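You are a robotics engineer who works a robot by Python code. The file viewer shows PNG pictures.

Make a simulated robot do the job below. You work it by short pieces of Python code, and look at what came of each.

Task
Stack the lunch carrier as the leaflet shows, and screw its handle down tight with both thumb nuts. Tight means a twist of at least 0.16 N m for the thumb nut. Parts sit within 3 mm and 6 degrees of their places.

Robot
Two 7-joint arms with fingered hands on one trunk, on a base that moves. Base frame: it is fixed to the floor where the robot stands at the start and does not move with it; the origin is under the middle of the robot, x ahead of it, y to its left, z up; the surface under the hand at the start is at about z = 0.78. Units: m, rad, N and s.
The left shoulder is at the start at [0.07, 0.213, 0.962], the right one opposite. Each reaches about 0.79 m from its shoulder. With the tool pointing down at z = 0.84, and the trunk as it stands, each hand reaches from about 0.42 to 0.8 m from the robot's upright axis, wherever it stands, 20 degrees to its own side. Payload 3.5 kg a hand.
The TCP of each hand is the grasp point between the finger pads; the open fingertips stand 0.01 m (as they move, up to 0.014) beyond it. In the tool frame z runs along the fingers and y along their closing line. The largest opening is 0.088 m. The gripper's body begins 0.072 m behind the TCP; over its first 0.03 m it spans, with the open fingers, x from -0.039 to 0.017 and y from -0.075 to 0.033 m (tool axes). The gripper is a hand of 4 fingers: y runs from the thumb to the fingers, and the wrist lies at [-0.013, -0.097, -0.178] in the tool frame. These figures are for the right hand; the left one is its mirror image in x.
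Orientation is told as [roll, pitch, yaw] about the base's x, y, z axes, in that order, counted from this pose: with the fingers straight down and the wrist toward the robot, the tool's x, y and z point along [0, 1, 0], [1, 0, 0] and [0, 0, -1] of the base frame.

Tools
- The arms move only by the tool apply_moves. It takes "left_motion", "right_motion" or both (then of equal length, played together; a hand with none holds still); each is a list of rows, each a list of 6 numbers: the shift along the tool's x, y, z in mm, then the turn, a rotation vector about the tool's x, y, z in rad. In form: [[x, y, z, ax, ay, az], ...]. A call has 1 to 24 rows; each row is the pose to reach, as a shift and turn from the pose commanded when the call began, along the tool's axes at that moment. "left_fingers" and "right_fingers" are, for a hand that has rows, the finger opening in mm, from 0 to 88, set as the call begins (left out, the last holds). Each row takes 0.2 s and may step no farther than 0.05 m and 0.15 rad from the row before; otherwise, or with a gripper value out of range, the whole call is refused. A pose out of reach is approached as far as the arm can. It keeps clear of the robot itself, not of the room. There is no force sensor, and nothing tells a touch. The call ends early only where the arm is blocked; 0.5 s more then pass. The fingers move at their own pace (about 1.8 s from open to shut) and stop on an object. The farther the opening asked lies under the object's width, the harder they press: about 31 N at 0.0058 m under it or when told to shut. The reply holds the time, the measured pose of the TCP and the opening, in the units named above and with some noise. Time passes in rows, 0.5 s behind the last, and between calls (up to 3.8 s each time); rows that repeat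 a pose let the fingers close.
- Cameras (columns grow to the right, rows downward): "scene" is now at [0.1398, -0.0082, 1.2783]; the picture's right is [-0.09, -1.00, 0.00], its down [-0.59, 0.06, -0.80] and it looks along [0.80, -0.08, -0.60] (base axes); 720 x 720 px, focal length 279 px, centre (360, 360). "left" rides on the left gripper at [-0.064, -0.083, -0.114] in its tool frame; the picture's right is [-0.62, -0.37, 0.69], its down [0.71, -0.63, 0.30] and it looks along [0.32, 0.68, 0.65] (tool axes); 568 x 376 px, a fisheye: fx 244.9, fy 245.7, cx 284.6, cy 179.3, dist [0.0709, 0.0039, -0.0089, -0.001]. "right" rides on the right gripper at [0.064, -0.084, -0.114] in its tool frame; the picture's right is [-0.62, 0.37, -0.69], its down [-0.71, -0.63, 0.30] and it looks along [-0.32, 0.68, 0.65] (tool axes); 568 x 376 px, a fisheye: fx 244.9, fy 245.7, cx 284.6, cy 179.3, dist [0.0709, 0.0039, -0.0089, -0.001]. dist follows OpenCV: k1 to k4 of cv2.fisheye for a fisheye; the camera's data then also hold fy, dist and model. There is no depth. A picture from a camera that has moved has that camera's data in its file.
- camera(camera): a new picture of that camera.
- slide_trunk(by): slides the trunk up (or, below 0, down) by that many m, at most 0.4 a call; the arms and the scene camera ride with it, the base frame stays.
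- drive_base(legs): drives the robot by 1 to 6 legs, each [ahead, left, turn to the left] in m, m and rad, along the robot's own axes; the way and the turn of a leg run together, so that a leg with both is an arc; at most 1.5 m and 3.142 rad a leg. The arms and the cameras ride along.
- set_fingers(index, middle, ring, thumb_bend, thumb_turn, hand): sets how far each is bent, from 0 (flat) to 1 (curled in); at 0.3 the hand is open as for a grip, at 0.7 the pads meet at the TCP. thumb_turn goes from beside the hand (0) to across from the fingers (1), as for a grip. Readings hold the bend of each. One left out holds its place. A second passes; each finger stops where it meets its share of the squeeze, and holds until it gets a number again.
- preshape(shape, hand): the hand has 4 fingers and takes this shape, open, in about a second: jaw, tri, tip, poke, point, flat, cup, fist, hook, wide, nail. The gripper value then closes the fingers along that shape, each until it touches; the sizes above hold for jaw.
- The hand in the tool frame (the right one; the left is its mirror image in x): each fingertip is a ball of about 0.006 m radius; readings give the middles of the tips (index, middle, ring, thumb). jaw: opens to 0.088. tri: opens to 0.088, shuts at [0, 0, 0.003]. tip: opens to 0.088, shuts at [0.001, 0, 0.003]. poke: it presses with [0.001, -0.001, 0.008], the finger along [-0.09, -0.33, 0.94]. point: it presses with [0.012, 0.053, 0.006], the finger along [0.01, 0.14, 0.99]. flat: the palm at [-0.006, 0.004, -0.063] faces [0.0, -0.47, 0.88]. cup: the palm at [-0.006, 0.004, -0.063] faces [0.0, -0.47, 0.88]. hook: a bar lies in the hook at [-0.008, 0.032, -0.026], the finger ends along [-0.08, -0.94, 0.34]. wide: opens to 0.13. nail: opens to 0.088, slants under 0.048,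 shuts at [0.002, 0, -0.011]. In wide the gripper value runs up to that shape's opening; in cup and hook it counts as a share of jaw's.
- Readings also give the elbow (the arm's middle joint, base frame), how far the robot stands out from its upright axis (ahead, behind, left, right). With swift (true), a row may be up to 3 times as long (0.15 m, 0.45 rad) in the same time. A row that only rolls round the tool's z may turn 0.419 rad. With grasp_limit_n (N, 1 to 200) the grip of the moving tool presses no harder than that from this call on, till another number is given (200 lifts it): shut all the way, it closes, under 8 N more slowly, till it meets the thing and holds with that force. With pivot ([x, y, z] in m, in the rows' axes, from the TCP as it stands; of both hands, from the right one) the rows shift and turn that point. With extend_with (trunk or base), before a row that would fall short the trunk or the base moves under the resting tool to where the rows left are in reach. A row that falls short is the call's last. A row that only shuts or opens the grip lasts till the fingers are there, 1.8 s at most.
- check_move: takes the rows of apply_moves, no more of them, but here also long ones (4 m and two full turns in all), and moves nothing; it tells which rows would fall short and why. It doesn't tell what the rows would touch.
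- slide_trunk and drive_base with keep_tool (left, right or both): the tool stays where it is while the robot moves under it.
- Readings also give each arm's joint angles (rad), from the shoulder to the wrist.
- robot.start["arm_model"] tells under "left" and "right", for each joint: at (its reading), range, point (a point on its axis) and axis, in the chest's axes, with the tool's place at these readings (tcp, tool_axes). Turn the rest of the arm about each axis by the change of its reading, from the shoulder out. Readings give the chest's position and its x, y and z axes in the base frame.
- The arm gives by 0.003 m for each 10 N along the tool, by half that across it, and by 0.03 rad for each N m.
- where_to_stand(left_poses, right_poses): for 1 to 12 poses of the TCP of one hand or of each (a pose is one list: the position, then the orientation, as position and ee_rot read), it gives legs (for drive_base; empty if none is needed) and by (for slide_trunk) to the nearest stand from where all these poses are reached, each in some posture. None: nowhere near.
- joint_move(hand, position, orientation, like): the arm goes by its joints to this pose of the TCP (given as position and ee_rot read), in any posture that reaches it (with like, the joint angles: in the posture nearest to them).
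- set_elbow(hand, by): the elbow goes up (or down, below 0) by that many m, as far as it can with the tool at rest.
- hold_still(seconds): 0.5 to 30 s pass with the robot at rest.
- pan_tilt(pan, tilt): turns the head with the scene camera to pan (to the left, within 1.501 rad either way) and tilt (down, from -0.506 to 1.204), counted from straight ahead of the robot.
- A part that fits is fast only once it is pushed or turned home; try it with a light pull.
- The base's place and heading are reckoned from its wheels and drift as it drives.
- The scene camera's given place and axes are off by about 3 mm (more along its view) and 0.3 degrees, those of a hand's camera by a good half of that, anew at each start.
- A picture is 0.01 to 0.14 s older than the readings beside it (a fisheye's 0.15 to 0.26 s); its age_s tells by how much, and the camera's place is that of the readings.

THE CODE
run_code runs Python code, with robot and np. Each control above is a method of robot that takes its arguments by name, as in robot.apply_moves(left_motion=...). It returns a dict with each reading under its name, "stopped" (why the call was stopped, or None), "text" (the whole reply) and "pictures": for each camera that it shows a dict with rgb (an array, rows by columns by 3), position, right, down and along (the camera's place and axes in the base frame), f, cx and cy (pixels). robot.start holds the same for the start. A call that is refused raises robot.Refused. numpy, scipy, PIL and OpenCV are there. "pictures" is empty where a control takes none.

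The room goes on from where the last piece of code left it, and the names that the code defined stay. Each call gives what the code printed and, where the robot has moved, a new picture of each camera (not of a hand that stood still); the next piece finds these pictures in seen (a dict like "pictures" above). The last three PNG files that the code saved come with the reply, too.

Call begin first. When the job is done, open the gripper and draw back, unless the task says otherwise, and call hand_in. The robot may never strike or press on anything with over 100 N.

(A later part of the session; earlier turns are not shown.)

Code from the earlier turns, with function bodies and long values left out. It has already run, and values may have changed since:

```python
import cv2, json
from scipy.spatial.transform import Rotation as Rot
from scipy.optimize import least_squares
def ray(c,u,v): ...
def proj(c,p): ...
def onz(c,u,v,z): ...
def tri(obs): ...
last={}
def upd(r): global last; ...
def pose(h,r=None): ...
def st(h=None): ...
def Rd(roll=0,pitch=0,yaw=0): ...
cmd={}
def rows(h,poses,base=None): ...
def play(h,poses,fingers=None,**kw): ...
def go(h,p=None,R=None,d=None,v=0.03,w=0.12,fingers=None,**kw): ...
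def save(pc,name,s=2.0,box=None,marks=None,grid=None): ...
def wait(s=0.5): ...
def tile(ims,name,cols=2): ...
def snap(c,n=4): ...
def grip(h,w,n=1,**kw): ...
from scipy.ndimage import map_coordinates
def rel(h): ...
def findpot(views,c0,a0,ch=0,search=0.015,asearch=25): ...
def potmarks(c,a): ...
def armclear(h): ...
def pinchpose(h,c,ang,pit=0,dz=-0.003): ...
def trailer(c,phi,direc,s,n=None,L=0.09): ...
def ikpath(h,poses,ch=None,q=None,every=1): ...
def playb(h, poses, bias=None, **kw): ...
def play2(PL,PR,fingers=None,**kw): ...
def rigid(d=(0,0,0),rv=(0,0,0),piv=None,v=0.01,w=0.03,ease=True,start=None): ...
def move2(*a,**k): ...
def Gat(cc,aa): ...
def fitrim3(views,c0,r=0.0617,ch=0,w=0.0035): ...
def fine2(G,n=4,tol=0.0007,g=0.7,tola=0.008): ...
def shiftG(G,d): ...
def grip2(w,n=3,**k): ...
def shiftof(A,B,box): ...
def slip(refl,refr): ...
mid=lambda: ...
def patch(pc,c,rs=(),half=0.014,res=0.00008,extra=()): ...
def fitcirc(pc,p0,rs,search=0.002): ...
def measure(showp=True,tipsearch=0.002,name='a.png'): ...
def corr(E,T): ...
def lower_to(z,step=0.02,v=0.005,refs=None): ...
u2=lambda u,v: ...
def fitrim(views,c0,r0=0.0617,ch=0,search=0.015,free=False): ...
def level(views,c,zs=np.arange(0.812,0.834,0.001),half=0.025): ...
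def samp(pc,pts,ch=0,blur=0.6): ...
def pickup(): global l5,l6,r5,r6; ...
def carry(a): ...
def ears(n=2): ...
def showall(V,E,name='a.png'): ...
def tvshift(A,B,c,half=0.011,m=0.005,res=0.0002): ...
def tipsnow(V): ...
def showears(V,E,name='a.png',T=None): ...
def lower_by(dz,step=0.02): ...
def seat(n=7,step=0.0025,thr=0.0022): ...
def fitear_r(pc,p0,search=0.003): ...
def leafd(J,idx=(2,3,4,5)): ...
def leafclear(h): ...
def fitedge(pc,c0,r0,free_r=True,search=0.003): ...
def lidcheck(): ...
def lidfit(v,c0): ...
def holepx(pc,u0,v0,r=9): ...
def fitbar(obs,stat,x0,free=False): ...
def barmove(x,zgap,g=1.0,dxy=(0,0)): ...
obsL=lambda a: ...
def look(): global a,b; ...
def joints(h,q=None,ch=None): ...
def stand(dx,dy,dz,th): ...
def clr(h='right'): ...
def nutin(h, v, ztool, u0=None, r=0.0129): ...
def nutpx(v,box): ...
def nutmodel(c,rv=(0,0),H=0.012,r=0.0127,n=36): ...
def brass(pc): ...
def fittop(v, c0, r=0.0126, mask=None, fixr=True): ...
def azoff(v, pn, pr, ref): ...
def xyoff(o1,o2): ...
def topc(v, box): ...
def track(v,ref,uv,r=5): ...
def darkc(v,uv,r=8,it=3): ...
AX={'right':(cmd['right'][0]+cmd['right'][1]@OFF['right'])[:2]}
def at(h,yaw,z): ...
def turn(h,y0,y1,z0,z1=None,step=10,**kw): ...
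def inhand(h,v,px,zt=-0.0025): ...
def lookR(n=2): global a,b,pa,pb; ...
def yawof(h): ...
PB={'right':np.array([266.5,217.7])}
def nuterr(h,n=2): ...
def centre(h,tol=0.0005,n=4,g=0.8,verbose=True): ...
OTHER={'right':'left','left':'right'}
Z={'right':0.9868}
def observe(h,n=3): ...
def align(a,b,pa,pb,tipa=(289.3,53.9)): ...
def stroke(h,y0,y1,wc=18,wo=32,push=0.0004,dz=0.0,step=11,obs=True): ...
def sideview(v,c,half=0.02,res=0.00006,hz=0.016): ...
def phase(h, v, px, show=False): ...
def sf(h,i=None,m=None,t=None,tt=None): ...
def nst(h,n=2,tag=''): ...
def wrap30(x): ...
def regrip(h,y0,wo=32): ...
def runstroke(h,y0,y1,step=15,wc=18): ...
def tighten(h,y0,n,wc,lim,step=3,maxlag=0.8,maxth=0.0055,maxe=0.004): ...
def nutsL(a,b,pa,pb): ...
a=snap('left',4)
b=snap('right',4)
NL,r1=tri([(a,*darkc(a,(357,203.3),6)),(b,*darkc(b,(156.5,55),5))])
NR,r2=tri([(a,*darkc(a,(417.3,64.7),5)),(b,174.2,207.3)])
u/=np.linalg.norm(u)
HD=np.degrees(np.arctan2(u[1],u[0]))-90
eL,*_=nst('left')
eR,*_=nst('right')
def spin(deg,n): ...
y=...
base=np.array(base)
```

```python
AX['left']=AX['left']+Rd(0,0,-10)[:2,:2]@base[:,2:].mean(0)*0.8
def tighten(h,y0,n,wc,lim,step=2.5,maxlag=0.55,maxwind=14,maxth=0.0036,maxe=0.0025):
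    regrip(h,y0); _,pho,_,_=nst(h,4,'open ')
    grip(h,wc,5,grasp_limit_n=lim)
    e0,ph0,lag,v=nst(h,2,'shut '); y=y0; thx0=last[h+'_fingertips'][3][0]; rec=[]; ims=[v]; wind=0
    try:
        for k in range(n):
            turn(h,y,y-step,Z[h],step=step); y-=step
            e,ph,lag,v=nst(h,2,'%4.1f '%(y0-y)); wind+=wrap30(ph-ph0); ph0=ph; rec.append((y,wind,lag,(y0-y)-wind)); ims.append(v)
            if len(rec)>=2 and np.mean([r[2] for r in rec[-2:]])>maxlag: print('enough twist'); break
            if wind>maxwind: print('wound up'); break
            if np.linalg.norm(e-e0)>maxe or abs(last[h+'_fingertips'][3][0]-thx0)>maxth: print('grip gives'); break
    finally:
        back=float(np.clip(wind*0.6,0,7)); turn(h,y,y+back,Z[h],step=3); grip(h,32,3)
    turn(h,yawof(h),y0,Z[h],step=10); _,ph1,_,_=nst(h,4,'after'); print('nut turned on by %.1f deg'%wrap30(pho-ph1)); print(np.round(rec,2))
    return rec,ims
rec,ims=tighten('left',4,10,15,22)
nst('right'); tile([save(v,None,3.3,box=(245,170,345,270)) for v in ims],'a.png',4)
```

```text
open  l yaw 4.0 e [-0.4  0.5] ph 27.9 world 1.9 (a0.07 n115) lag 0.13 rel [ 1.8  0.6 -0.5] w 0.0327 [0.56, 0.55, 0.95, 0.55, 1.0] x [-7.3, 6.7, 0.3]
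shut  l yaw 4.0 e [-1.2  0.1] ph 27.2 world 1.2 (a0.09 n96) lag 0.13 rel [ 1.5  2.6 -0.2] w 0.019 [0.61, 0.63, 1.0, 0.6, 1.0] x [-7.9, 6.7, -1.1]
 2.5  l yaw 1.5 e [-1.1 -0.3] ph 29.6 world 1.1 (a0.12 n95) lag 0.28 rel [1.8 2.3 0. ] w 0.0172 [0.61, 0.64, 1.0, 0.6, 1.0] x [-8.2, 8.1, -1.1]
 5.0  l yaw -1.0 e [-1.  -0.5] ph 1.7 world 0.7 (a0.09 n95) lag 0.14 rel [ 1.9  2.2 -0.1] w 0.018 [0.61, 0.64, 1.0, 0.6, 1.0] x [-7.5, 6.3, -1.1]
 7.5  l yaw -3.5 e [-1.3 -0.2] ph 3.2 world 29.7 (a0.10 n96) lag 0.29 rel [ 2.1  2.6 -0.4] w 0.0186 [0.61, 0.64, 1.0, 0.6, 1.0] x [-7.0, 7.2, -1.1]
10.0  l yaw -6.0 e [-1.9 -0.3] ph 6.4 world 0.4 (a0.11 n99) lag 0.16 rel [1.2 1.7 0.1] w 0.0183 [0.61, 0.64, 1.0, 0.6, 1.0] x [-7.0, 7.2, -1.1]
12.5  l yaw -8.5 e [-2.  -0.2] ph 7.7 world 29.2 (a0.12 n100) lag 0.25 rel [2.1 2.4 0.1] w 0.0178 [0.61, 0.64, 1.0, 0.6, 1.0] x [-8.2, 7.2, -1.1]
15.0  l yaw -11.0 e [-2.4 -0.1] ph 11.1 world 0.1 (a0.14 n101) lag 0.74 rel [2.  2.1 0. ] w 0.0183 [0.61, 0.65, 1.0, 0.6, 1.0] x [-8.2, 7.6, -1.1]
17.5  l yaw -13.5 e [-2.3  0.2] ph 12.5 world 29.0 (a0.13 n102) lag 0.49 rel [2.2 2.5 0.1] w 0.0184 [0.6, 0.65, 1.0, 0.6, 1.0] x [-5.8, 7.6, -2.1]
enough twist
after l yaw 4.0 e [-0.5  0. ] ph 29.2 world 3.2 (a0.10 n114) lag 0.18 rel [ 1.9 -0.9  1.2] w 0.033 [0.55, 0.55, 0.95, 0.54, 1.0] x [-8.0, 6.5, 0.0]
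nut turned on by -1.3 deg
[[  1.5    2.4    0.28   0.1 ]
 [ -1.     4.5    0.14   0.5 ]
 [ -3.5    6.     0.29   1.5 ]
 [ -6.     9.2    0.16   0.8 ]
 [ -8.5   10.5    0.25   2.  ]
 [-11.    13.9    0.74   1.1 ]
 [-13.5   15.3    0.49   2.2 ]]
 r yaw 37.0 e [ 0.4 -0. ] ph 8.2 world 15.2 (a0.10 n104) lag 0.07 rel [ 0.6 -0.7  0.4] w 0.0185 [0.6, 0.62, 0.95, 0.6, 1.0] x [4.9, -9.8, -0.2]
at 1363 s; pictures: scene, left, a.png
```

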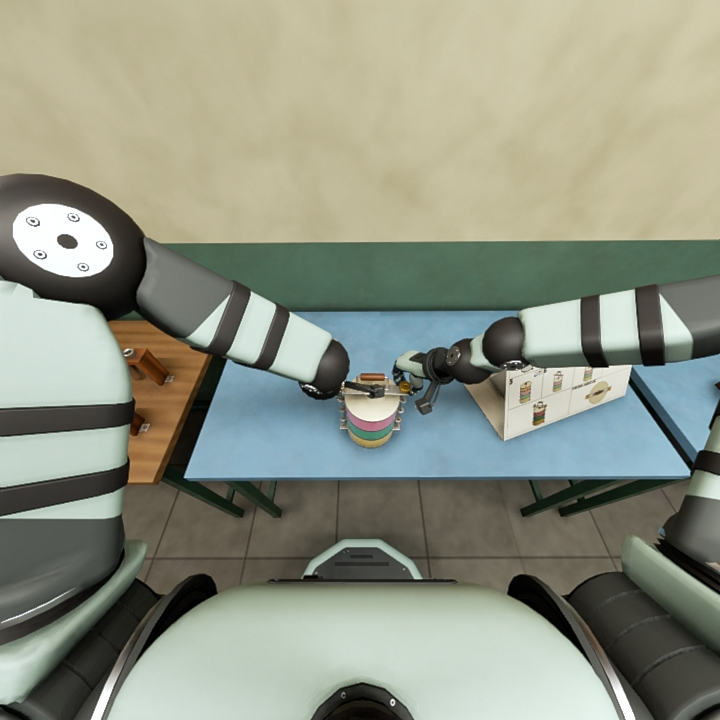

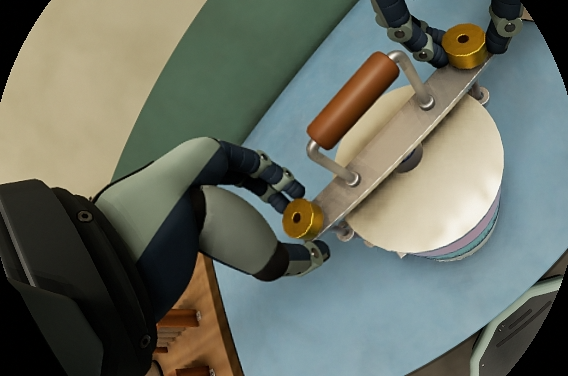

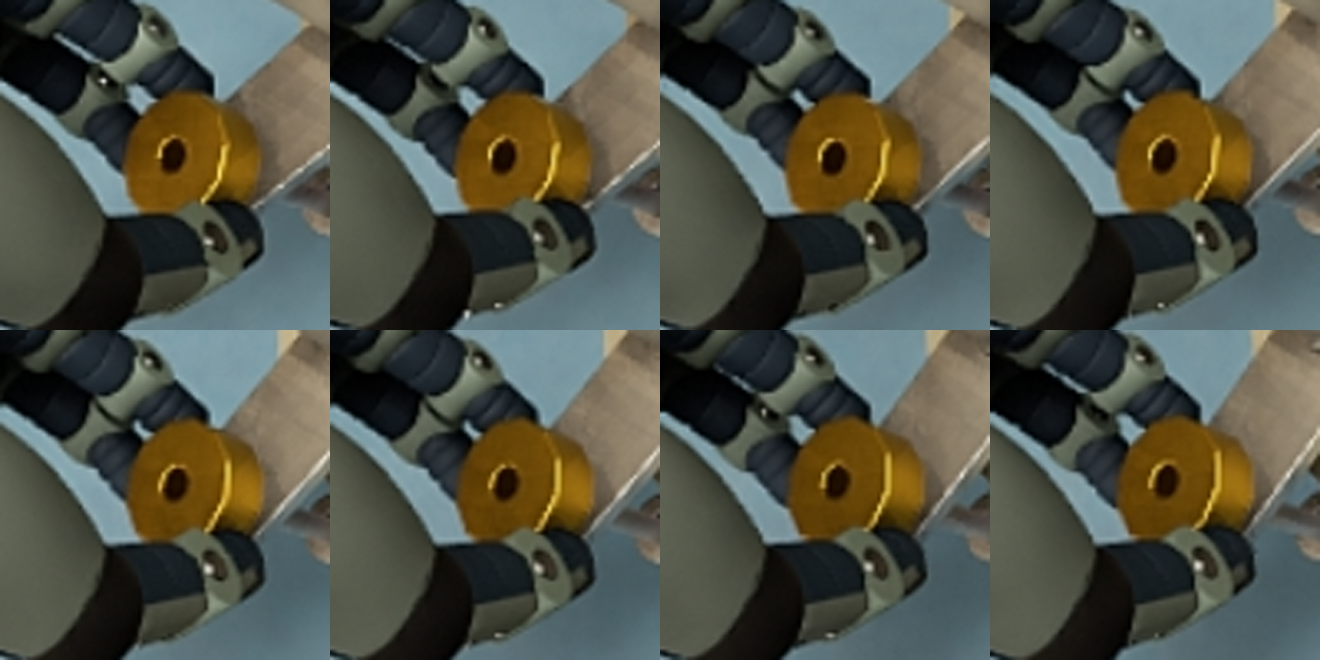

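```python
rng=np.random.default_rng(1)
DITH=[(rng.uniform(-0.6,0.6),rng.uniform(-0.0003,0.0003,2)) for _ in range(10)]
def dither(h,y):
    L=[]
    for dy,dxy in DITH:
        p,R=at(h,y+dy,Z[h]); p=p+np.r_[dxy,0]; play(h,[(p,R)]); L.append(rel(h)[1][2])
    play(h,[at(h,y,Z[h])]); return np.array(L)
def proof(h,y0,wc,lim,maxwind=14,maxturn=25,step=2.5,bias=(0,0)):
    regrip(h,y0); AX[h]=AX[h]-cmd[h][1][:2,:2]@np.array(bias); play(h,[at(h,y0,Z[h])]); _,pho,_,_=nst(h,4,'open ')
    grip(h,wc,5,grasp_limit_n=lim)
    e0,ph0,lag,v=nst(h,2,'shut '); y=y0; thx0=last[h+'_fingertips'][3][0]; wind=0; L=None
    try:
        while y0-y<maxturn and wind<maxwind:
            turn(h,y,y-step,Z[h],step=step); y-=step
            e,ph,lag,v=nst(h,2,'%4.1f '%(y0-y)); wind+=wrap30(ph-ph0); ph0=ph
            if np.linalg.norm(e-e0)>0.0025 or abs(last[h+'_fingertips'][3][0]-thx0)>0.0034: print('grip gives'); break
        L=dither(h,y); e,ph,lag,v=nst(h,2,'held '); wind+=wrap30(ph-ph0)
    finally:
        back=float(np.clip(wind*0.6,0,7)); turn(h,y,y+back,Z[h],step=3); grip(h,32,3)
    turn(h,yawof(h),y+5,Z[h],step=3); turn(h,y+5,y,Z[h],step=2.5); L0=dither(h,y)
    turn(h,y,y0,Z[h],step=10); _,ph1,_,_=nst(h,4,'after')
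    d=L.mean()-L0.mean(); se=np.hypot(L.std(),L0.std())/np.sqrt(len(L))
    print('loaded',L,'\nfree',L0,'\nwind %.1f  give %.2f +- %.2f deg -> %.2f N m ; nut turned on by %.1f deg'%(wind,d,se,np.radians(d)/0.03,wrap30(pho-ph1)))
    return v
v=proof('left',4,15,22,maxwind=13,bias=(0.001,0))
nst('right'); save(v,'a.png',6,box=(245,170,345,270))
```

```text
open  l yaw 4.0 e [-0.3 -0.3] ph 24.9 world 28.9 (a0.14 n113) lag 0.01 rel [ 1.2  0.  -1.2] w 0.033 [0.55, 0.55, 0.95, 0.54, 1.0] x [-8.0, 6.5, 0.0]
shut  l yaw 4.0 e [ 0.6 -0.1] ph 25.0 world 29.0 (a0.13 n95) lag 0.07 rel [ 1.4  0.3 -1.3] w 0.019 [0.62, 0.62, 1.0, 0.6, 1.0] x [-8.3, 6.8, -0.8]
 2.5  l yaw 1.5 e [ 0.6 -0.1] ph 26.6 world 28.1 (a0.12 n94) lag 0.05 rel [ 1.2  0.2 -1.2] w 0.0183 [0.61, 0.62, 1.0, 0.6, 1.0] x [-6.9, 6.8, -1.3]
 5.0  l yaw -1.0 e [ 0.2 -0.3] ph 0.7 world 29.7 (a0.11 n89) lag 0.37 rel [ 1.5  0.4 -1.1] w 0.0179 [0.61, 0.63, 1.0, 0.6, 1.0] x [-6.9, 6.8, -1.3]
 7.5  l yaw -3.5 e [ 0.3 -0.5] ph 2.9 world 29.4 (a0.13 n90) lag 0.18 rel [ 1.7  0.1 -1.1] w 0.0188 [0.62, 0.63, 1.0, 0.6, 1.0] x [-6.9, 8.1, -1.3]
10.0  l yaw -6.0 e [ 0.3 -0.6] ph 5.5 world 29.5 (a0.13 n88) lag 0.33 rel [ 1.7  0.1 -1.1] w 0.0185 [0.62, 0.63, 1.0, 0.6, 1.0] x [-6.9, 8.1, -2.6]
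12.5  l yaw -8.5 e [ 0.5 -0.2] ph 5.2 world 26.7 (a0.09 n89) lag 0.19 rel [ 1.1  0.1 -1.1] w 0.0185 [0.62, 0.63, 1.0, 0.6, 1.0] x [-7.8, 8.7, -1.5]
15.0  l yaw -11.0 e [-0.2  0.2] ph 10.0 world 29.0 (a0.12 n100) lag 0.23 rel [ 1.7  2.2 -1.2] w 0.0186 [0.61, 0.63, 1.0, 0.6, 1.0] x [-7.8, 8.0, 1.1]
held  l yaw -11.0 e [-0.3  0.2] ph 11.1 world 0.1 (a0.12 n100) lag -0.06 rel [ 1.9  2.3 -1.2] w 0.0184 [0.61, 0.63, 1.0, 0.6, 1.0] x [-8.6, 8.0, 0.6]
after l yaw 4.0 e [ 0.7 -0.5] ph 24.2 world 28.2 (a0.13 n115) lag -0.10 rel [ 0.1 -0.6 -0.2] w 0.0327 [0.55, 0.55, 0.95, 0.55, 1.0] x [-6.8, 7.5, 1.5]
loaded [ 0.27  0.09  0.06  0.22 -0.14 -0.06  0.24  0.03 -0.04  0.27] 
free [ 0.21  0.09  0.01 -0.06 -0.43 -0.12  0.3   0.21 -0.1  -0.08] 
wind 16.1  give 0.09 +- 0.08 deg -> 0.05 N m ; nut turned on by 0.7 deg
 r yaw 37.0 e [0.4 0.1] ph 6.1 world 13.1 (a0.08 n104) lag -0.04 rel [ 0.5 -0.5  0.4] w 0.0185 [0.6, 0.61, 0.95, 0.6, 1.0] x [4.9, -9.8, -0.2]
at 1386 s; pictures: scene, a.png
```

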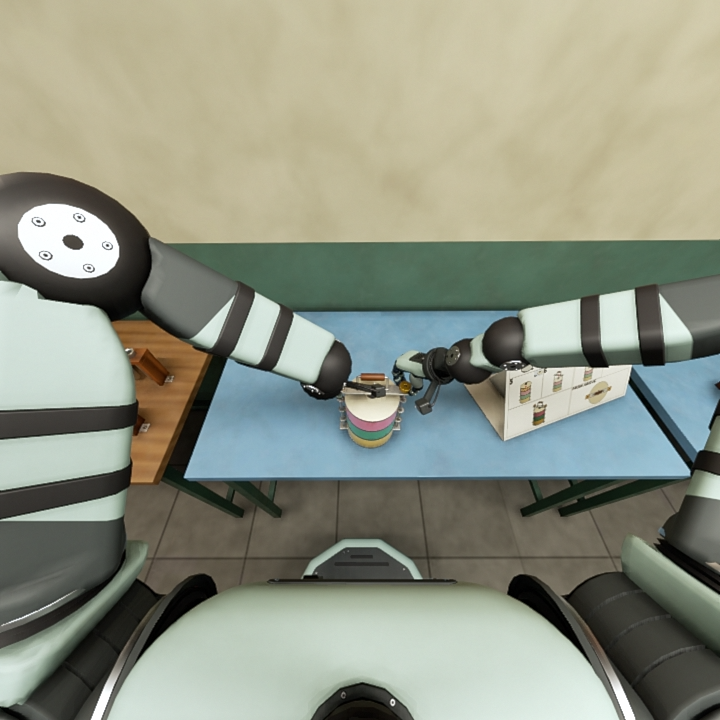

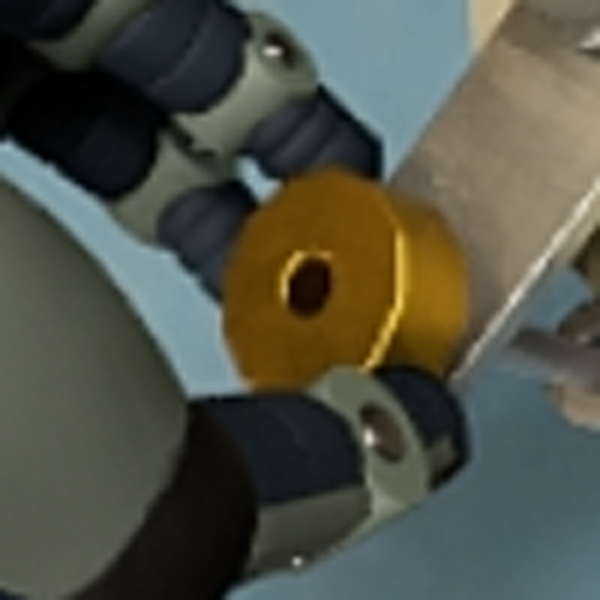

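```python
def rays(pc,uv): return np.array([ray(pc,u,v) for u,v in uv])
def scenept(pc,uv):
    c=np.array(pc['position']); D=rays(pc,uv); P=[]; ok=[]
    for d in D:
        tw=(0.96-c[0])/d[0] if d[0]>1e-3 else 9
        tt=(0.781-c[2])/d[2] if d[2]<-1e-3 else 9; X=c+tt*d
        if tt<tw and X[0]>0.35 and tt<3: t=tt
        elif d[2]<-1e-3 and X[0]<=0.35: t=-c[2]/d[2]
        else: t=min(tw,3)
        X=c+t*d; P.append(X)
        # drop rays that pass near the carrier, the hands or the robot's base
        s=np.linspace(0.03,min(t,0.5),30)[:,None]; S=c+s*d; CC=(AX['left']+AX['right'])/2
        near=((np.linalg.norm(S[:,:2]-CC,axis=1)<0.10)&(S[:,2]<1.04)).any() or any(((np.linalg.norm(S[:,:2]-AX[h],axis=1)<0.07)&(S[:,2]>0.96)&(S[:,2]<1.085)).any() for h in AX)
        ok.append(not near)
    return np.array(P),np.array(ok)
def relrot(h,A,B):
    g=lambda v:cv2.cvtColor(v['rgb'],cv2.COLOR_RGB2GRAY).astype(np.float32)
    ga,gb=g(A),g(B); gb=gb*ga.mean()/gb.mean()
    hp=lambda x:cv2.GaussianBlur(x,(0,0),1.0)-cv2.GaussianBlur(x,(0,0),5)
    ia,ib=hp(ga),hp(gb); gy,gx=np.gradient(ia)
    if 'rr' not in A:
        M=np.ones(ga.shape,bool); M[:8]=M[-8:]=False; Y,X=np.mgrid[:376,:568]; M&=np.hypot(X-284,Y-185)<268
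        hand=np.array([[0,165],[110,165],[195,125],[265,140],[340,200],[345,275],[280,295],[205,275],[170,376],[0,376]])
        if h=='right': hand=np.c_[568-hand[:,0],hand[:,1]]
        hm=np.zeros(ga.shape,np.uint8); cv2.fillPoly(hm,[hand.astype(np.int32)],1); M&=hm==0
        M&=(np.hypot(gx,gy)>1.5); uv=np.c_[X[M],Y[M]]; uv=uv[np.random.default_rng(0).permutation(len(uv))[:3500]]
        P,ok=scenept(A,uv); A['rr']=(uv[ok],P[ok])
    uv,P=A['rr']; c=cmd[h][0]; ra=ia[uv[:,1],uv[:,0]]; u0=proj(A,P)
    def f(x):
        Qm=Rot.from_rotvec(x[:3]).as_matrix(); w=proj(A,(P-c-x[3:])@Qm+c)-u0+uv
        return map_coordinates(ib,[w[:,1],w[:,0]],order=1)-ra
    s=least_squares(f,np.zeros(6),loss='cauchy',f_scale=1.5,diff_step=None,x_scale=[.002]*3+[.001]*3,jac=lambda x:np.array([(f(x+dx)-f(x-dx))/(2*dx.sum()) for dx in np.diag([5e-4]*3+[2e-4]*3)]).T)
    return np.degrees(s.x[:3]),s.x[3:]*1000
def sweep(h,y0,ys):
    turn(h,yawof(h),y0+3,Z[h],step=10); turn(h,y0+3,y0,Z[h]); out=[]
    for y in ys:
        play(h,[at(h,y,Z[h])]); out.append((rel(h)[1][2],snap(h,2)))
    return out
regrip('left',4); ys=4-np.arange(1,17)*1.0
F1=sweep('left',4,ys); F2=sweep('left',4,ys)
rr=[relrot('left',A[1],B[1]) for A,B in zip(F1,F2)]
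print('vision yaw diff',np.round([r[0][2] for r in rr],2)); print('reading diff',np.round([B[0]-A[0] for A,B in zip(F1,F2)],2)); print('shift',np.round([r[1] for r in rr],1)[:5], len(F1[0][1]['rr'][0]))
save(F1[8][1],'a.png',2,marks=[F1[8][1]['rr'][0][::3].astype(float)])
```

```text
vision yaw diff [ 0.54  0.32 -0.62  0.09  0.38  0.96  0.02 -1.04  0.81 -0.35  0.    0.02 -0.76  0.01 -0.46 -0.77]
reading diff [ 0.12  0.11  0.17  0.    0.06  0.17  0.   -0.06  0.06  0.06  0.    0.06  0.   -0.23 -0.18 -0.23]
shift [[-4.3  0.5  0.7]
 [ 3.7 -3.4  3.4]
 [-0.7 -0.1  0.1]
 [-1.   1.3 -1.3]
 [ 0.2 -0.1 -0.3]] 252
at 1406 s; pictures: scene, left, a.png
```

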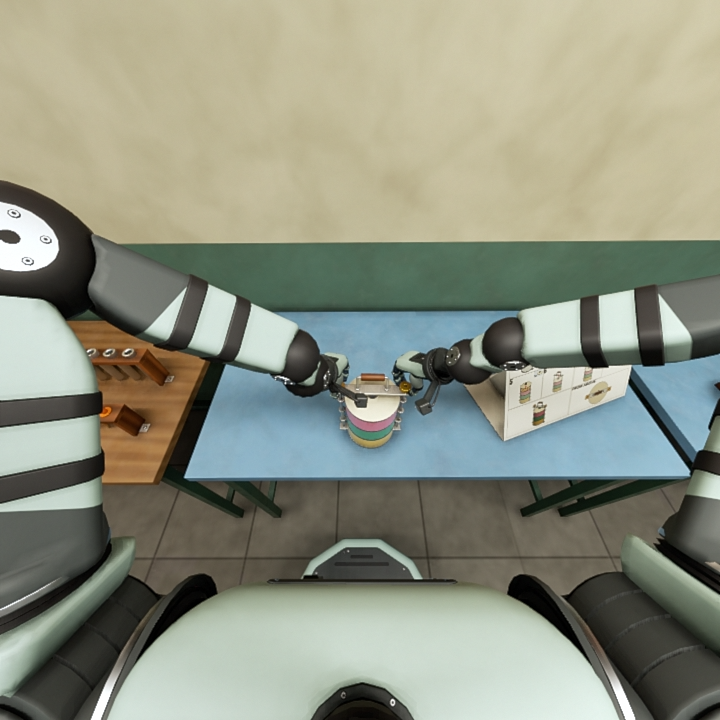

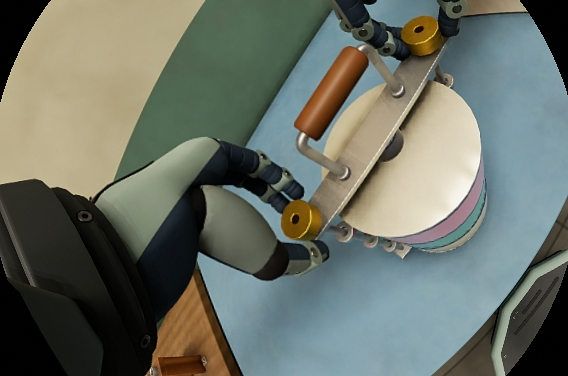

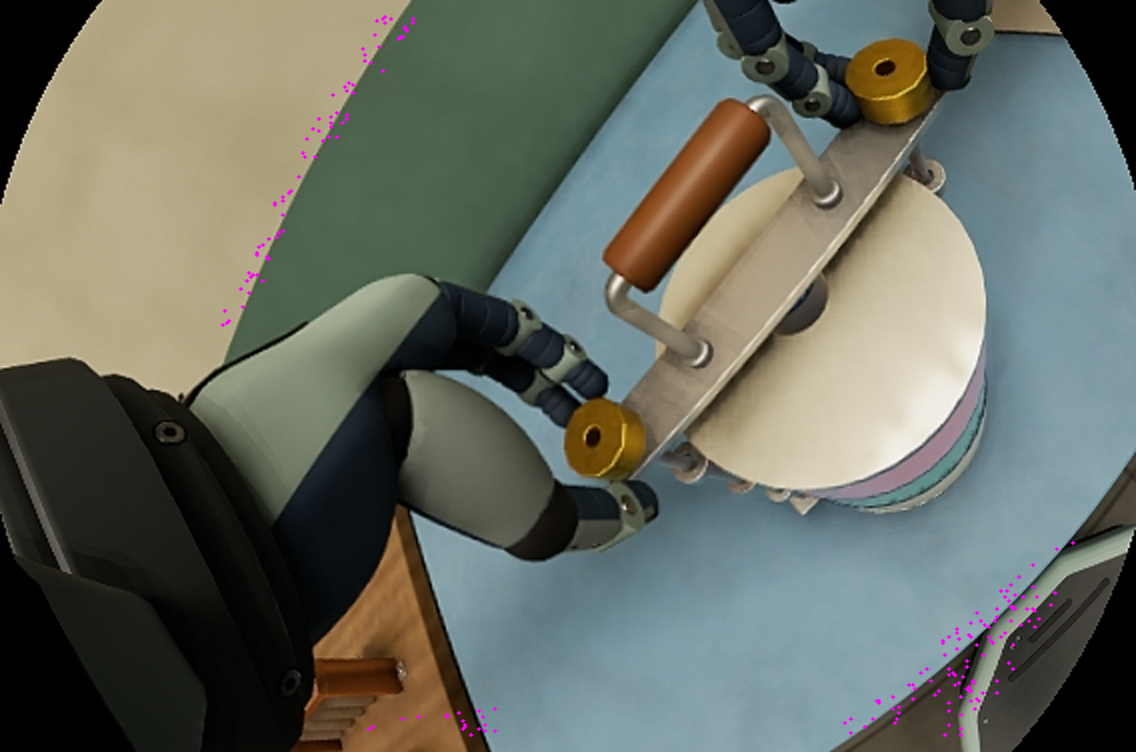

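```python
def scenept(pc,uv,h):
    c=np.array(pc['position']); D=rays(pc,uv); P=[]; ok=[]; CC=(AX['left']+AX['right'])/2; o=OTHER[h]
    for d in D:
        tw=(0.96-c[0])/d[0] if d[0]>1e-3 else 9
        tt=(0.781-c[2])/d[2] if d[2]<-1e-3 else 9; X=c+tt*d
        if tt<tw and X[0]>0.348 and tt<3: t=tt
        elif d[2]<-1e-3 and X[0]<=0.348: t=(0.15-c[2])/d[2]
        else: t=min(tw,3)
        P.append(c+t*d)
        S=c+np.linspace(0.03,min(t,0.5),90)[:,None]*d; r=np.linalg.norm(S[:,:2]-CC,axis=1)
        near=((r<0.072)&(S[:,2]<0.95)).any() or ((abs(S[:,0]-CC[0])<0.022)&(r<0.095)&(S[:,2]<1.035)).any() or ((np.linalg.norm(S[:,:2]-AX[o],axis=1)<0.055)&(S[:,2]>0.965)&(S[:,2]<1.085)).any()
        ok.append(not near)
    return np.array(P),np.array(ok)
def relrot(h,A,B):
    g=lambda v:np.log(cv2.cvtColor(v['rgb'],cv2.COLOR_RGB2GRAY).astype(np.float32)+20)*100
    hp=lambda x:cv2.GaussianBlur(x,(0,0),1.2)-cv2.GaussianBlur(x,(0,0),4)
    ia,ib=hp(g(A)),hp(g(B)); gy,gx=np.gradient(ia)
    if 'r2' not in A:
        M=np.ones(ia.shape,bool); M[:8]=M[-8:]=False; Y,X=np.mgrid[:376,:568]; M&=np.hypot(X-284,Y-185)<266
        hand=np.array([[0,165],[110,165],[195,125],[265,138],[330,185],[345,275],[280,295],[205,272],[172,376],[0,376]])
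        if h=='right': hand=np.c_[568-hand[:,0],hand[:,1]]
        hm=np.zeros(ia.shape,np.uint8); cv2.fillPoly(hm,[hand.astype(np.int32)],1); M&=hm==0
        M&=(np.hypot(gx,gy)>1.0); uv=np.c_[X[M],Y[M]]; uv=uv[np.random.default_rng(0).permutation(len(uv))[:7000]]
        P,ok=scenept(A,uv,h); A['r2']=(uv[ok],P[ok])
    uv,P=A['r2']; c=np.r_[AX[h],Z[h]]; ra=ia[uv[:,1],uv[:,0]]; u0=proj(A,P)
    def W(x): return proj(A,(P-c-x[3:])@Rot.from_rotvec(x[:3]).as_matrix()+c)-u0
    Jw=np.stack([W(dx)/1e-4 for dx in np.eye(6)*1e-4],2); x=np.zeros(6); gyb,gxb=np.gradient(ib)
    pri=np.diag(1/np.array([.003,.003,.02,.001,.001,.001])**2)*30
    for it in range(12):
        w=uv+Jw@x; cc=[w[:,1],w[:,0]]; r=map_coordinates(ib,cc,order=1)-ra
        G=0.5*(np.c_[map_coordinates(gxb,cc,order=1),map_coordinates(gyb,cc,order=1)]+np.c_[gx[uv[:,1],uv[:,0]],gy[uv[:,1],uv[:,0]]])
        J=np.einsum('ni,nij->nj',G,Jw); wt=1/(1+(r/1.5)**2)
        x=x-np.linalg.solve((J*wt[:,None]).T@J+pri,(J*wt[:,None]).T@r+pri@x)
    return np.degrees(x[:3]),x[3:]*1000
rr=[relrot('left',A[1],B[1]) for A,B in zip(F1,F2)]
print('vision yaw diff',np.round([r[0][2] for r in rr],2)); print('reading diff',np.round([B[0]-A[0] for A,B in zip(F1,F2)],2)); print('shift',np.round([r[1] for r in rr],1)[:5], len(F1[0][1]['r2'][0]))
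print('step (true -1)',np.round([relrot('left',F1[i][1],F1[i+1][1])[0][2] for i in range(15)],2))
save(F1[8][1],'a.png',2,marks=[F1[8][1]['r2'][0][::3].astype(float)])
```

```text
vision yaw diff [ 0.95  0.82 -0.61  0.05  0.49  0.89 -0.1  -0.95  0.91 -0.41  0.01  0.01 -0.74  0.01 -0.46 -0.78]
reading diff [ 0.12  0.11  0.17  0.    0.06  0.17  0.   -0.06  0.06  0.06  0.    0.06  0.   -0.23 -0.18 -0.23]
shift [[-0.3 -0.4  1.1]
 [ 0.2 -0.1  0.6]
 [-0.8  0.   0. ]
 [-1.   0.8 -1.2]
 [ 0.1  0.7 -0.5]] 2167
step (true -1) [-1.04 -0.1  -1.16 -1.49 -1.27 -0.13 -0.91 -1.93 -0.1  -1.45 -0.42 -0.97 -1.8  -0.48 -0.7 ]
at 1406 s; pictures: a.png
```

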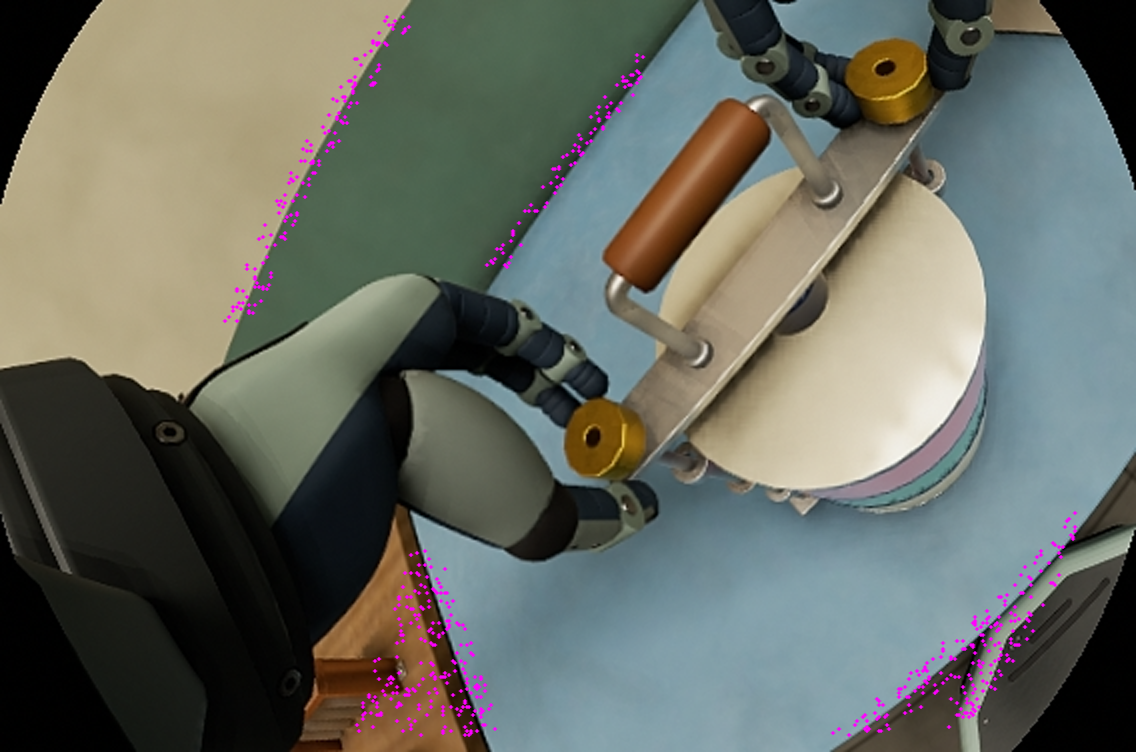

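```python
def sweep(h,y0,ys):
    turn(h,yawof(h),y0+3,Z[h],step=10); turn(h,y0+3,y0,Z[h]); out=[]
    for y in ys:
        play(h,[at(h,y,Z[h])]); wait(0.5); out.append((rel(h)[1][2],snap(h,2)))
    return out
ys=4-np.arange(1,13)*1.5
F1=sweep('left',4,ys); F2=sweep('left',4,ys)
rr=[relrot('left',A[1],B[1]) for A,B in zip(F1,F2)]
print('vision yaw diff',np.round([r[0][2] for r in rr],2)); print('reading diff',np.round([B[0]-A[0] for A,B in zip(F1,F2)],2)); print('readings',[A[0] for A in F1])
print('step (true -1.5)',np.round([relrot('left',F1[i][1],F1[i+1][1])[0][2] for i in range(len(ys)-1)],2))
```

```text
vision yaw diff [-0.05 -0.01  0.05  0.06  0.05  0.05  0.07  0.08  0.16  0.16  0.16  0.08]
reading diff [-0.06  0.12  0.06  0.05  0.05  0.18  0.06  0.12  0.12  0.28  0.17  0.06]
readings [np.float64(0.08), np.float64(0.03), np.float64(-0.02), np.float64(-0.06), np.float64(-0.05), np.float64(-0.16), np.float64(-0.09), np.float64(-0.08), np.float64(-0.07), np.float64(-0.17), np.float64(-0.16), np.float64(-0.15)]
step (true -1.5) [-1.53 -1.54 -1.53 -1.5  -1.49 -1.54 -1.47 -1.62 -1.44 -1.5  -1.5 ]
at 1433 s; pictures: scene
```

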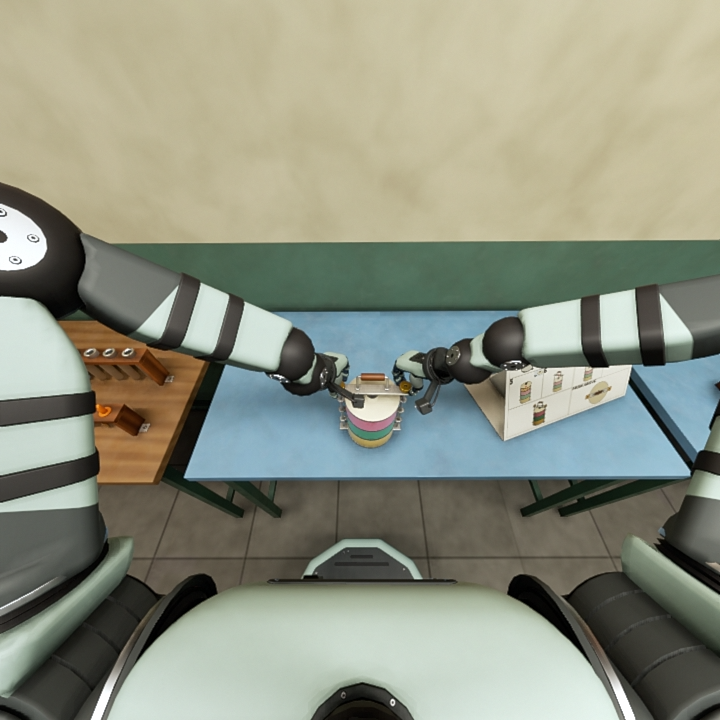

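```python
def loaded(h,y0,ys,FF,wc,lim,target=0.55):
    turn(h,yawof(h),y0+3,Z[h],step=10); turn(h,y0+3,y0,Z[h]); wait(0.5); _,pho,_,_=nst(h,4,'open ')
    grip(h,wc,5,grasp_limit_n=lim); wait(0.5)
    e0,ph0,lag,v=nst(h,2,'shut '); thx0=thm=last[h+'_fingertips'][3][0]; wind=0; rec=[]; y=y0
    try:
        for k,y in enumerate(ys):
            play(h,[at(h,y,Z[h])]); thx=last[h+'_fingertips'][3][0]
            if thx-thm>0.0022: print('thumb slipped',thx,thm); break
            wait(0.5); thx=last[h+'_fingertips'][3][0]; thm=min(thm,thx)
            e,v=nuterr(h,2); ph=phase(h,v,PB[h])[0]; wind+=wrap30(ph-ph0); ph0=ph
            vl=np.mean([relrot(h,F[k][1],v)[0][2] for F in FF]); rl=rel(h)[1][2]-np.mean([F[k][0] for F in FF])
            rec.append((y0-y,wind,vl,rl)); print('turn %4.1f wind %4.1f give cam %.2f read %.2f -> %.2f N m'%(y0-y,wind,vl,rl,np.radians(vl)/0.03),'e',(e*1000).round(1),last[h+'_bend'][:4],(np.array(last[h+'_fingertips'])[[0,1,3],0]*1000).round(1))
            if vl>target: print('enough twist'); break
            if thx-thm>0.0022: print('thumb slipped'); break
            if np.linalg.norm(e-e0)>0.0025 or abs(thx-thx0)>0.004: print('grip gives'); break
    finally:
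        back=float(np.clip(wind*0.5,0,6)); n=2
        play(h,[at(h,y+back*i/n,Z[h]) for i in range(1,n+1)],fingers=32); grip(h,32,2)
    turn(h,yawof(h),y0+3,Z[h],step=10); turn(h,y0+3,y0,Z[h]); wait(0.5); _,ph1,_,_=nst(h,4,'after'); print('nut turned on by %.1f deg'%wrap30(pho-ph1))
    return rec
rec=loaded('left',4,ys,[F1,F2],13,27)
nst('right');
```

```text
open  l yaw 4.0 e [-0.1  0.1] ph 25.2 world 29.2 (a0.10 n113) lag 0.07 rel [1.4 1.9 0.6] w 0.0327 [0.55, 0.55, 0.95, 0.55, 1.0] x [-6.8, 7.5, 1.5]
shut  l yaw 4.0 e [-0.6 -0.3] ph 26.3 world 0.3 (a0.11 n91) lag 0.07 rel [1.6 2.3 0.5] w 0.0166 [0.61, 0.62, 1.0, 0.61, 1.0] x [-7.8, 6.9, -1.7]
turn  1.5 wind  2.1 give cam 0.16 read 0.20 -> 0.09 N m e [-0.4 -0.2] [0.61, 0.62, 1.0, 0.61] [-7.8  7.1 -1.7]
turn  3.0 wind  2.4 give cam 0.22 read 0.11 -> 0.13 N m e [-0.7 -0.7] [0.61, 0.63, 1.0, 0.61] [-8.2  7.9 -1. ]
turn  4.5 wind  3.9 give cam -0.01 read -0.03 -> -0.00 N m e [-0.9 -0.6] [0.61, 0.63, 1.0, 0.61] [-8.2  7.9 -2.7]
turn  6.0 wind  6.3 give cam 0.20 read 0.32 -> 0.12 N m e [-0.9 -0.7] [0.61, 0.63, 1.0, 0.61] [-8.2  7.2 -2.7]
turn  7.5 wind  6.6 give cam 0.10 read -0.03 -> 0.06 N m e [-1.  -0.8] [0.61, 0.63, 1.0, 0.61] [-7.4  8.6 -2.7]
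turn  9.0 wind  8.1 give cam 0.24 read 0.26 -> 0.14 N m e [-0.3 -0.7] [0.61, 0.64, 1.0, 0.6] [-8.2  8.6 -0.6]
turn 10.5 wind 10.5 give cam 0.58 read 0.43 -> 0.34 N m e [-0.7 -0.6] [0.61, 0.64, 1.0, 0.61] [-9.7  6.9  2.3]
enough twist
after l yaw 4.0 e [0.2 0.8] ph 25.4 world 29.4 (a0.13 n114) lag -0.10 rel [-0.6  1.8  0.9] w 0.0322 [0.55, 0.55, 0.95, 0.55, 1.0] x [-7.4, 7.4, -0.9]
nut turned on by -0.2 deg
 r yaw 37.0 e [-0.1  0.3] ph 6.4 world 13.4 (a0.08 n102) lag -0.04 rel [ 0.4 -0.6  0.4] w 0.0187 [0.6, 0.61, 0.95, 0.6, 1.0] x [4.9, -9.1, 0.6]
at 1448 s; pictures: scene, left
```

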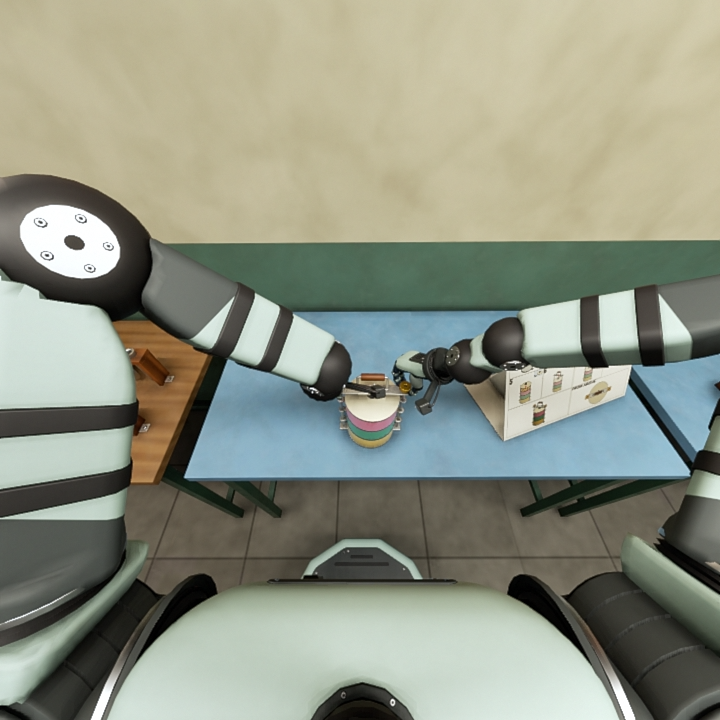

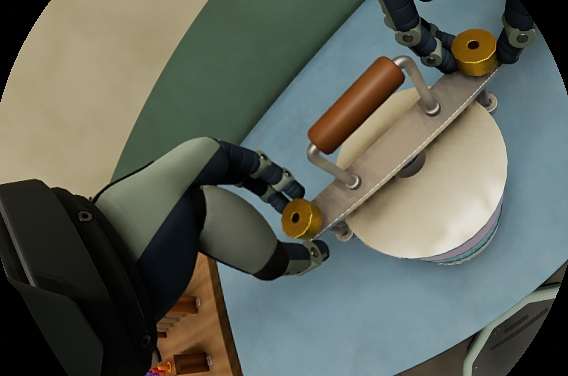

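```python
def loaded(h,y0,ys,FF,close,target=0.6,need=2):
    turn(h,yawof(h),y0+3,Z[h],step=10); turn(h,y0+3,y0,Z[h]); wait(0.5); _,pho,_,_=nst(h,4,'open ')
    close(); wait(0.5)
    e0,ph0,lag,v=nst(h,2,'shut '); thx0=thm=last[h+'_fingertips'][3][0]; wind=0; rec=[]; y=y0; ims=[v]
    try:
        for k,y in enumerate(ys):
            play(h,[at(h,y,Z[h])]); thx=last[h+'_fingertips'][3][0]; r1=rel(h)[1][2]
            if thx-thm>0.003: print('thumb slipped',thx,thm); break
            wait(0.5); thx=last[h+'_fingertips'][3][0]; thm=min(thm,thx)
            e,v=nuterr(h,2); ph=phase(h,v,PB[h])[0]; wind+=wrap30(ph-ph0); ph0=ph; ims.append(v)
            vl=np.mean([relrot(h,F[k][1],v)[0][2] for F in FF]); rl=rel(h)[1][2]-np.mean([F[k][0] for F in FF])
            rec.append((y0-y,wind,vl,rl)); print('turn %4.1f wind %4.1f give cam %.2f read %.2f (%.2f) -> %.2f N m'%(y0-y,wind,vl,rl,r1,np.radians(vl)/0.03),'e',(e*1000).round(1),last[h+'_bend'][:4],(np.array(last[h+'_fingertips'])[[0,1,3],0]*1000).round(1))
            if len(rec)>=need and np.mean([r[2] for r in rec[-need:]])>target: print('enough twist'); break
            if thx-thm>0.003: print('thumb slipped'); break
            if np.linalg.norm(e-e0)>0.003 or abs(thx-thx0)>0.005: print('grip gives'); break
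    finally:
        back=float(np.clip(wind*0.5,0,6)); n=2
        play(h,[at(h,y+back*i/n,Z[h]) for i in range(1,n+1)],fingers=32); grip(h,32,2)
    turn(h,yawof(h),y0+3,Z[h],step=10); turn(h,y0+3,y0,Z[h]); wait(0.5); _,ph1,_,_=nst(h,4,'after'); print('nut turned on by %.1f deg'%wrap30(pho-ph1))
    bx=(260,180,340,265) if h=='left' else (235,180,315,265)
    tile([save(v,None,4,box=bx) for v in ims],'a.png',5)
    return rec
def closeL():
    grip('left',27,2,grasp_limit_n=200); sf('left',0.595,0.61,0.595); sf('left',0.62,0.64,0.625)
rec=loaded('left',4,ys,[F1,F2],closeL)
nst('right');
```

```text
open  l yaw 4.0 e [0.4 0.6] ph 24.8 world 28.8 (a0.15 n115) lag 0.07 rel [ 1.5  0.6 -0.2] w 0.0322 [0.55, 0.55, 0.95, 0.55, 1.0] x [-7.4, 7.4, -0.9]
shut  l yaw 4.0 e [ 0.3 -0.3] ph 25.2 world 29.2 (a0.10 n94) lag 0.07 rel [ 1.4  0.8 -0.4] w 0.0185 [0.6, 0.64, 0.95, 0.61, 1.0] x [-4.2, 9.2, -1.1]
turn  1.5 wind  2.6 give cam 0.05 read 0.14 (0.19) -> 0.03 N m e [ 0.3 -0.4] [0.6, 0.64, 0.95, 0.61] [-3.7  9.2 -1.1]
turn  3.0 wind  3.7 give cam 0.03 read -0.12 (-0.03) -> 0.02 N m e [ 0.  -0.4] [0.6, 0.64, 0.95, 0.61] [-4.2  9.2 -1.1]
turn  4.5 wind  5.8 give cam 0.11 read 0.15 (0.16) -> 0.06 N m e [ 0.  -0.4] [0.6, 0.64, 0.95, 0.61] [-4.2  9.2 -2.1]
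turn  6.0 wind 10.6 give cam 0.18 read 0.32 (0.22) -> 0.11 N m e [ 0.7 -1.3] [0.62, 0.62, 0.95, 0.62] [-5.7  8.8  0.1]
turn  7.5 wind  9.4 give cam 0.26 read 0.14 (0.12) -> 0.15 N m e [ 0.6 -1.2] [0.61, 0.63, 0.95, 0.6] [-5.1 11.8  0.9]
thumb slipped 0.0012 -0.0021
after l yaw 4.0 e [ 0.8 -0.6] ph 24.8 world 28.8 (a0.11 n116) lag 0.18 rel [ 1.   1.  -0.8] w 0.0292 [0.55, 0.56, 0.95, 0.57, 1.0] x [-8.5, 7.1, 1.5]
nut turned on by 0.0 deg
 r yaw 37.0 e [-0.1  0.4] ph 8.2 world 15.2 (a0.07 n100) lag -0.04 rel [ 0.5 -0.5  0.4] w 0.0186 [0.6, 0.61, 0.95, 0.6, 1.0] x [4.9, -9.1, 0.6]
at 1463 s; pictures: scene, a.png
```

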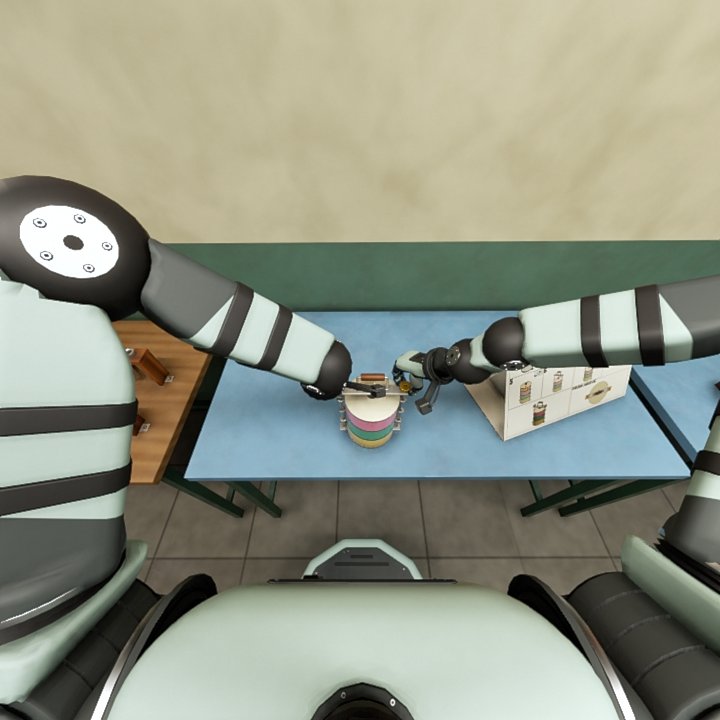

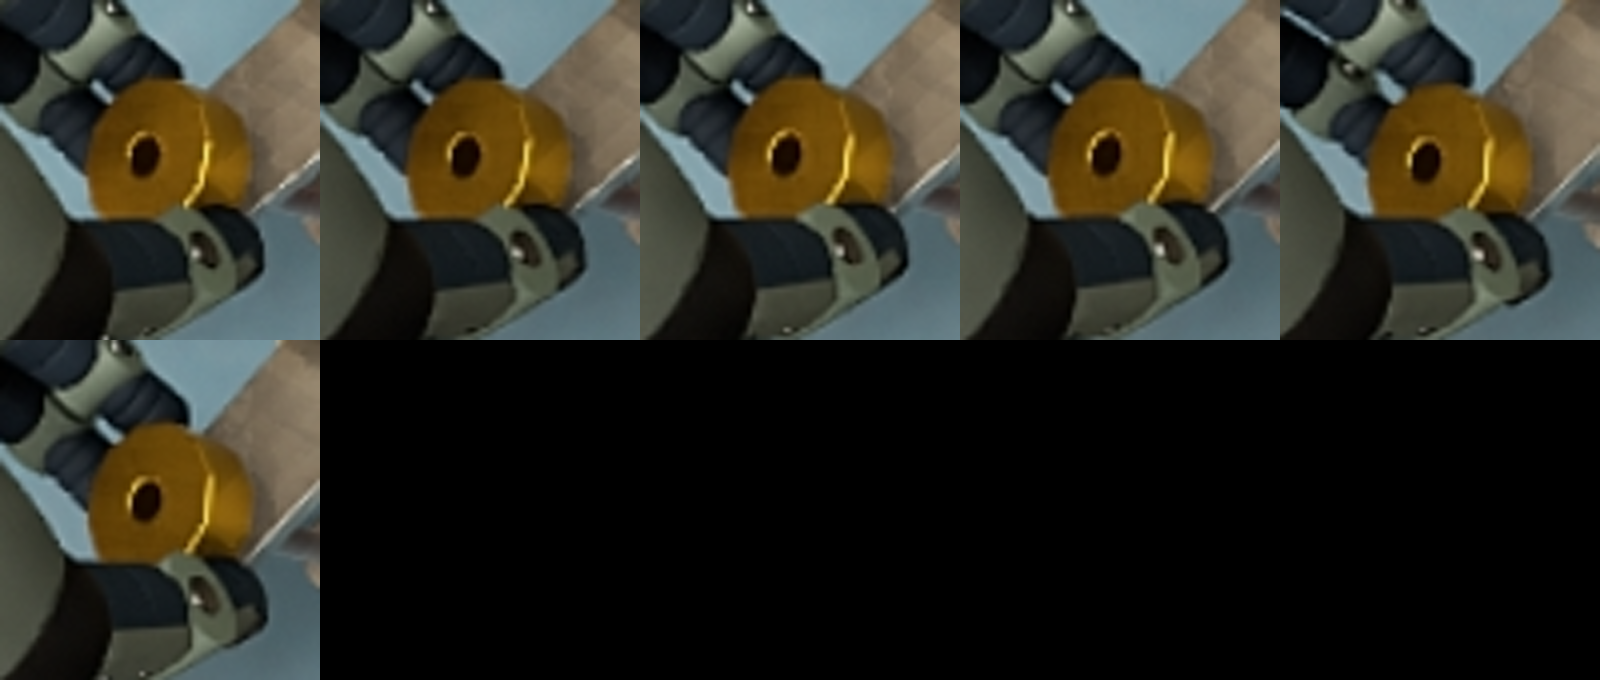

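```python
import inspect
vs=snap('scene',3); vl=snap('left',3); vr=snap('right',3)
save(vs,'a.png',3.0,box=(200,180,520,500)); save(vl,'b.png',2); save(vr,'c.png',2)
print(last['text'])
```

```text
time: 1462.9
left_position: [0.7194, 0.0889, 0.982]
left_ee_rot: [0.002, -0.001, -0.383]
left_width: 0.0292
left_shape: tri
left_bend: [0.55, 0.56, 0.95, 0.57, 1.0]
left_fingertips: [[-0.0085, 0.0218, 0.0034], [0.0071, 0.021, 0.0046], [0.0209, -0.0061, -0.0468], [0.0015, -0.0236, 0.0029]]
left_joint angles: [2.342, -0.005, 0.792, 2.112, 0.859, 0.241, 0.457]
left_elbow: [0.6315, 0.2908, 1.3913]
right_position: [0.6547, -0.0417, 0.9832]
right_ee_rot: [0.002, 0.002, 0.189]
right_width: 0.0186
right_shape: fingers
right_bend: [0.6, 0.61, 0.95, 0.6, 1.0]
right_fingertips: [[0.0049, 0.016, 0.0045], [-0.0091, 0.0161, 0.0043], [-0.021, -0.0066, -0.0464], [0.0006, -0.0166, 0.0013]]
right_joint angles: [2.311, 0.527, 0.641, 2.175, 0.391, 0.215, -0.756]
right_elbow: [0.3851, -0.1899, 1.3621]
trunk travel left (down, up): [-0.765, 0.075]
robot x, y, heading: [0.2823, 0.2465, -0.453]
stands out: [0.513, 0.265, 0.277, 0.421]
chest position: [0.2853, 0.2444, 1.2021]
chest axes: [[0.8997, -0.4364, -0.0029], [0.4364, 0.8997, 0.0006], [0.0024, -0.0018, 1.0]]
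head pan, tilt: [-0.002, 0.902]
at 1463 s; pictures: a.png, b.png, c.png
```

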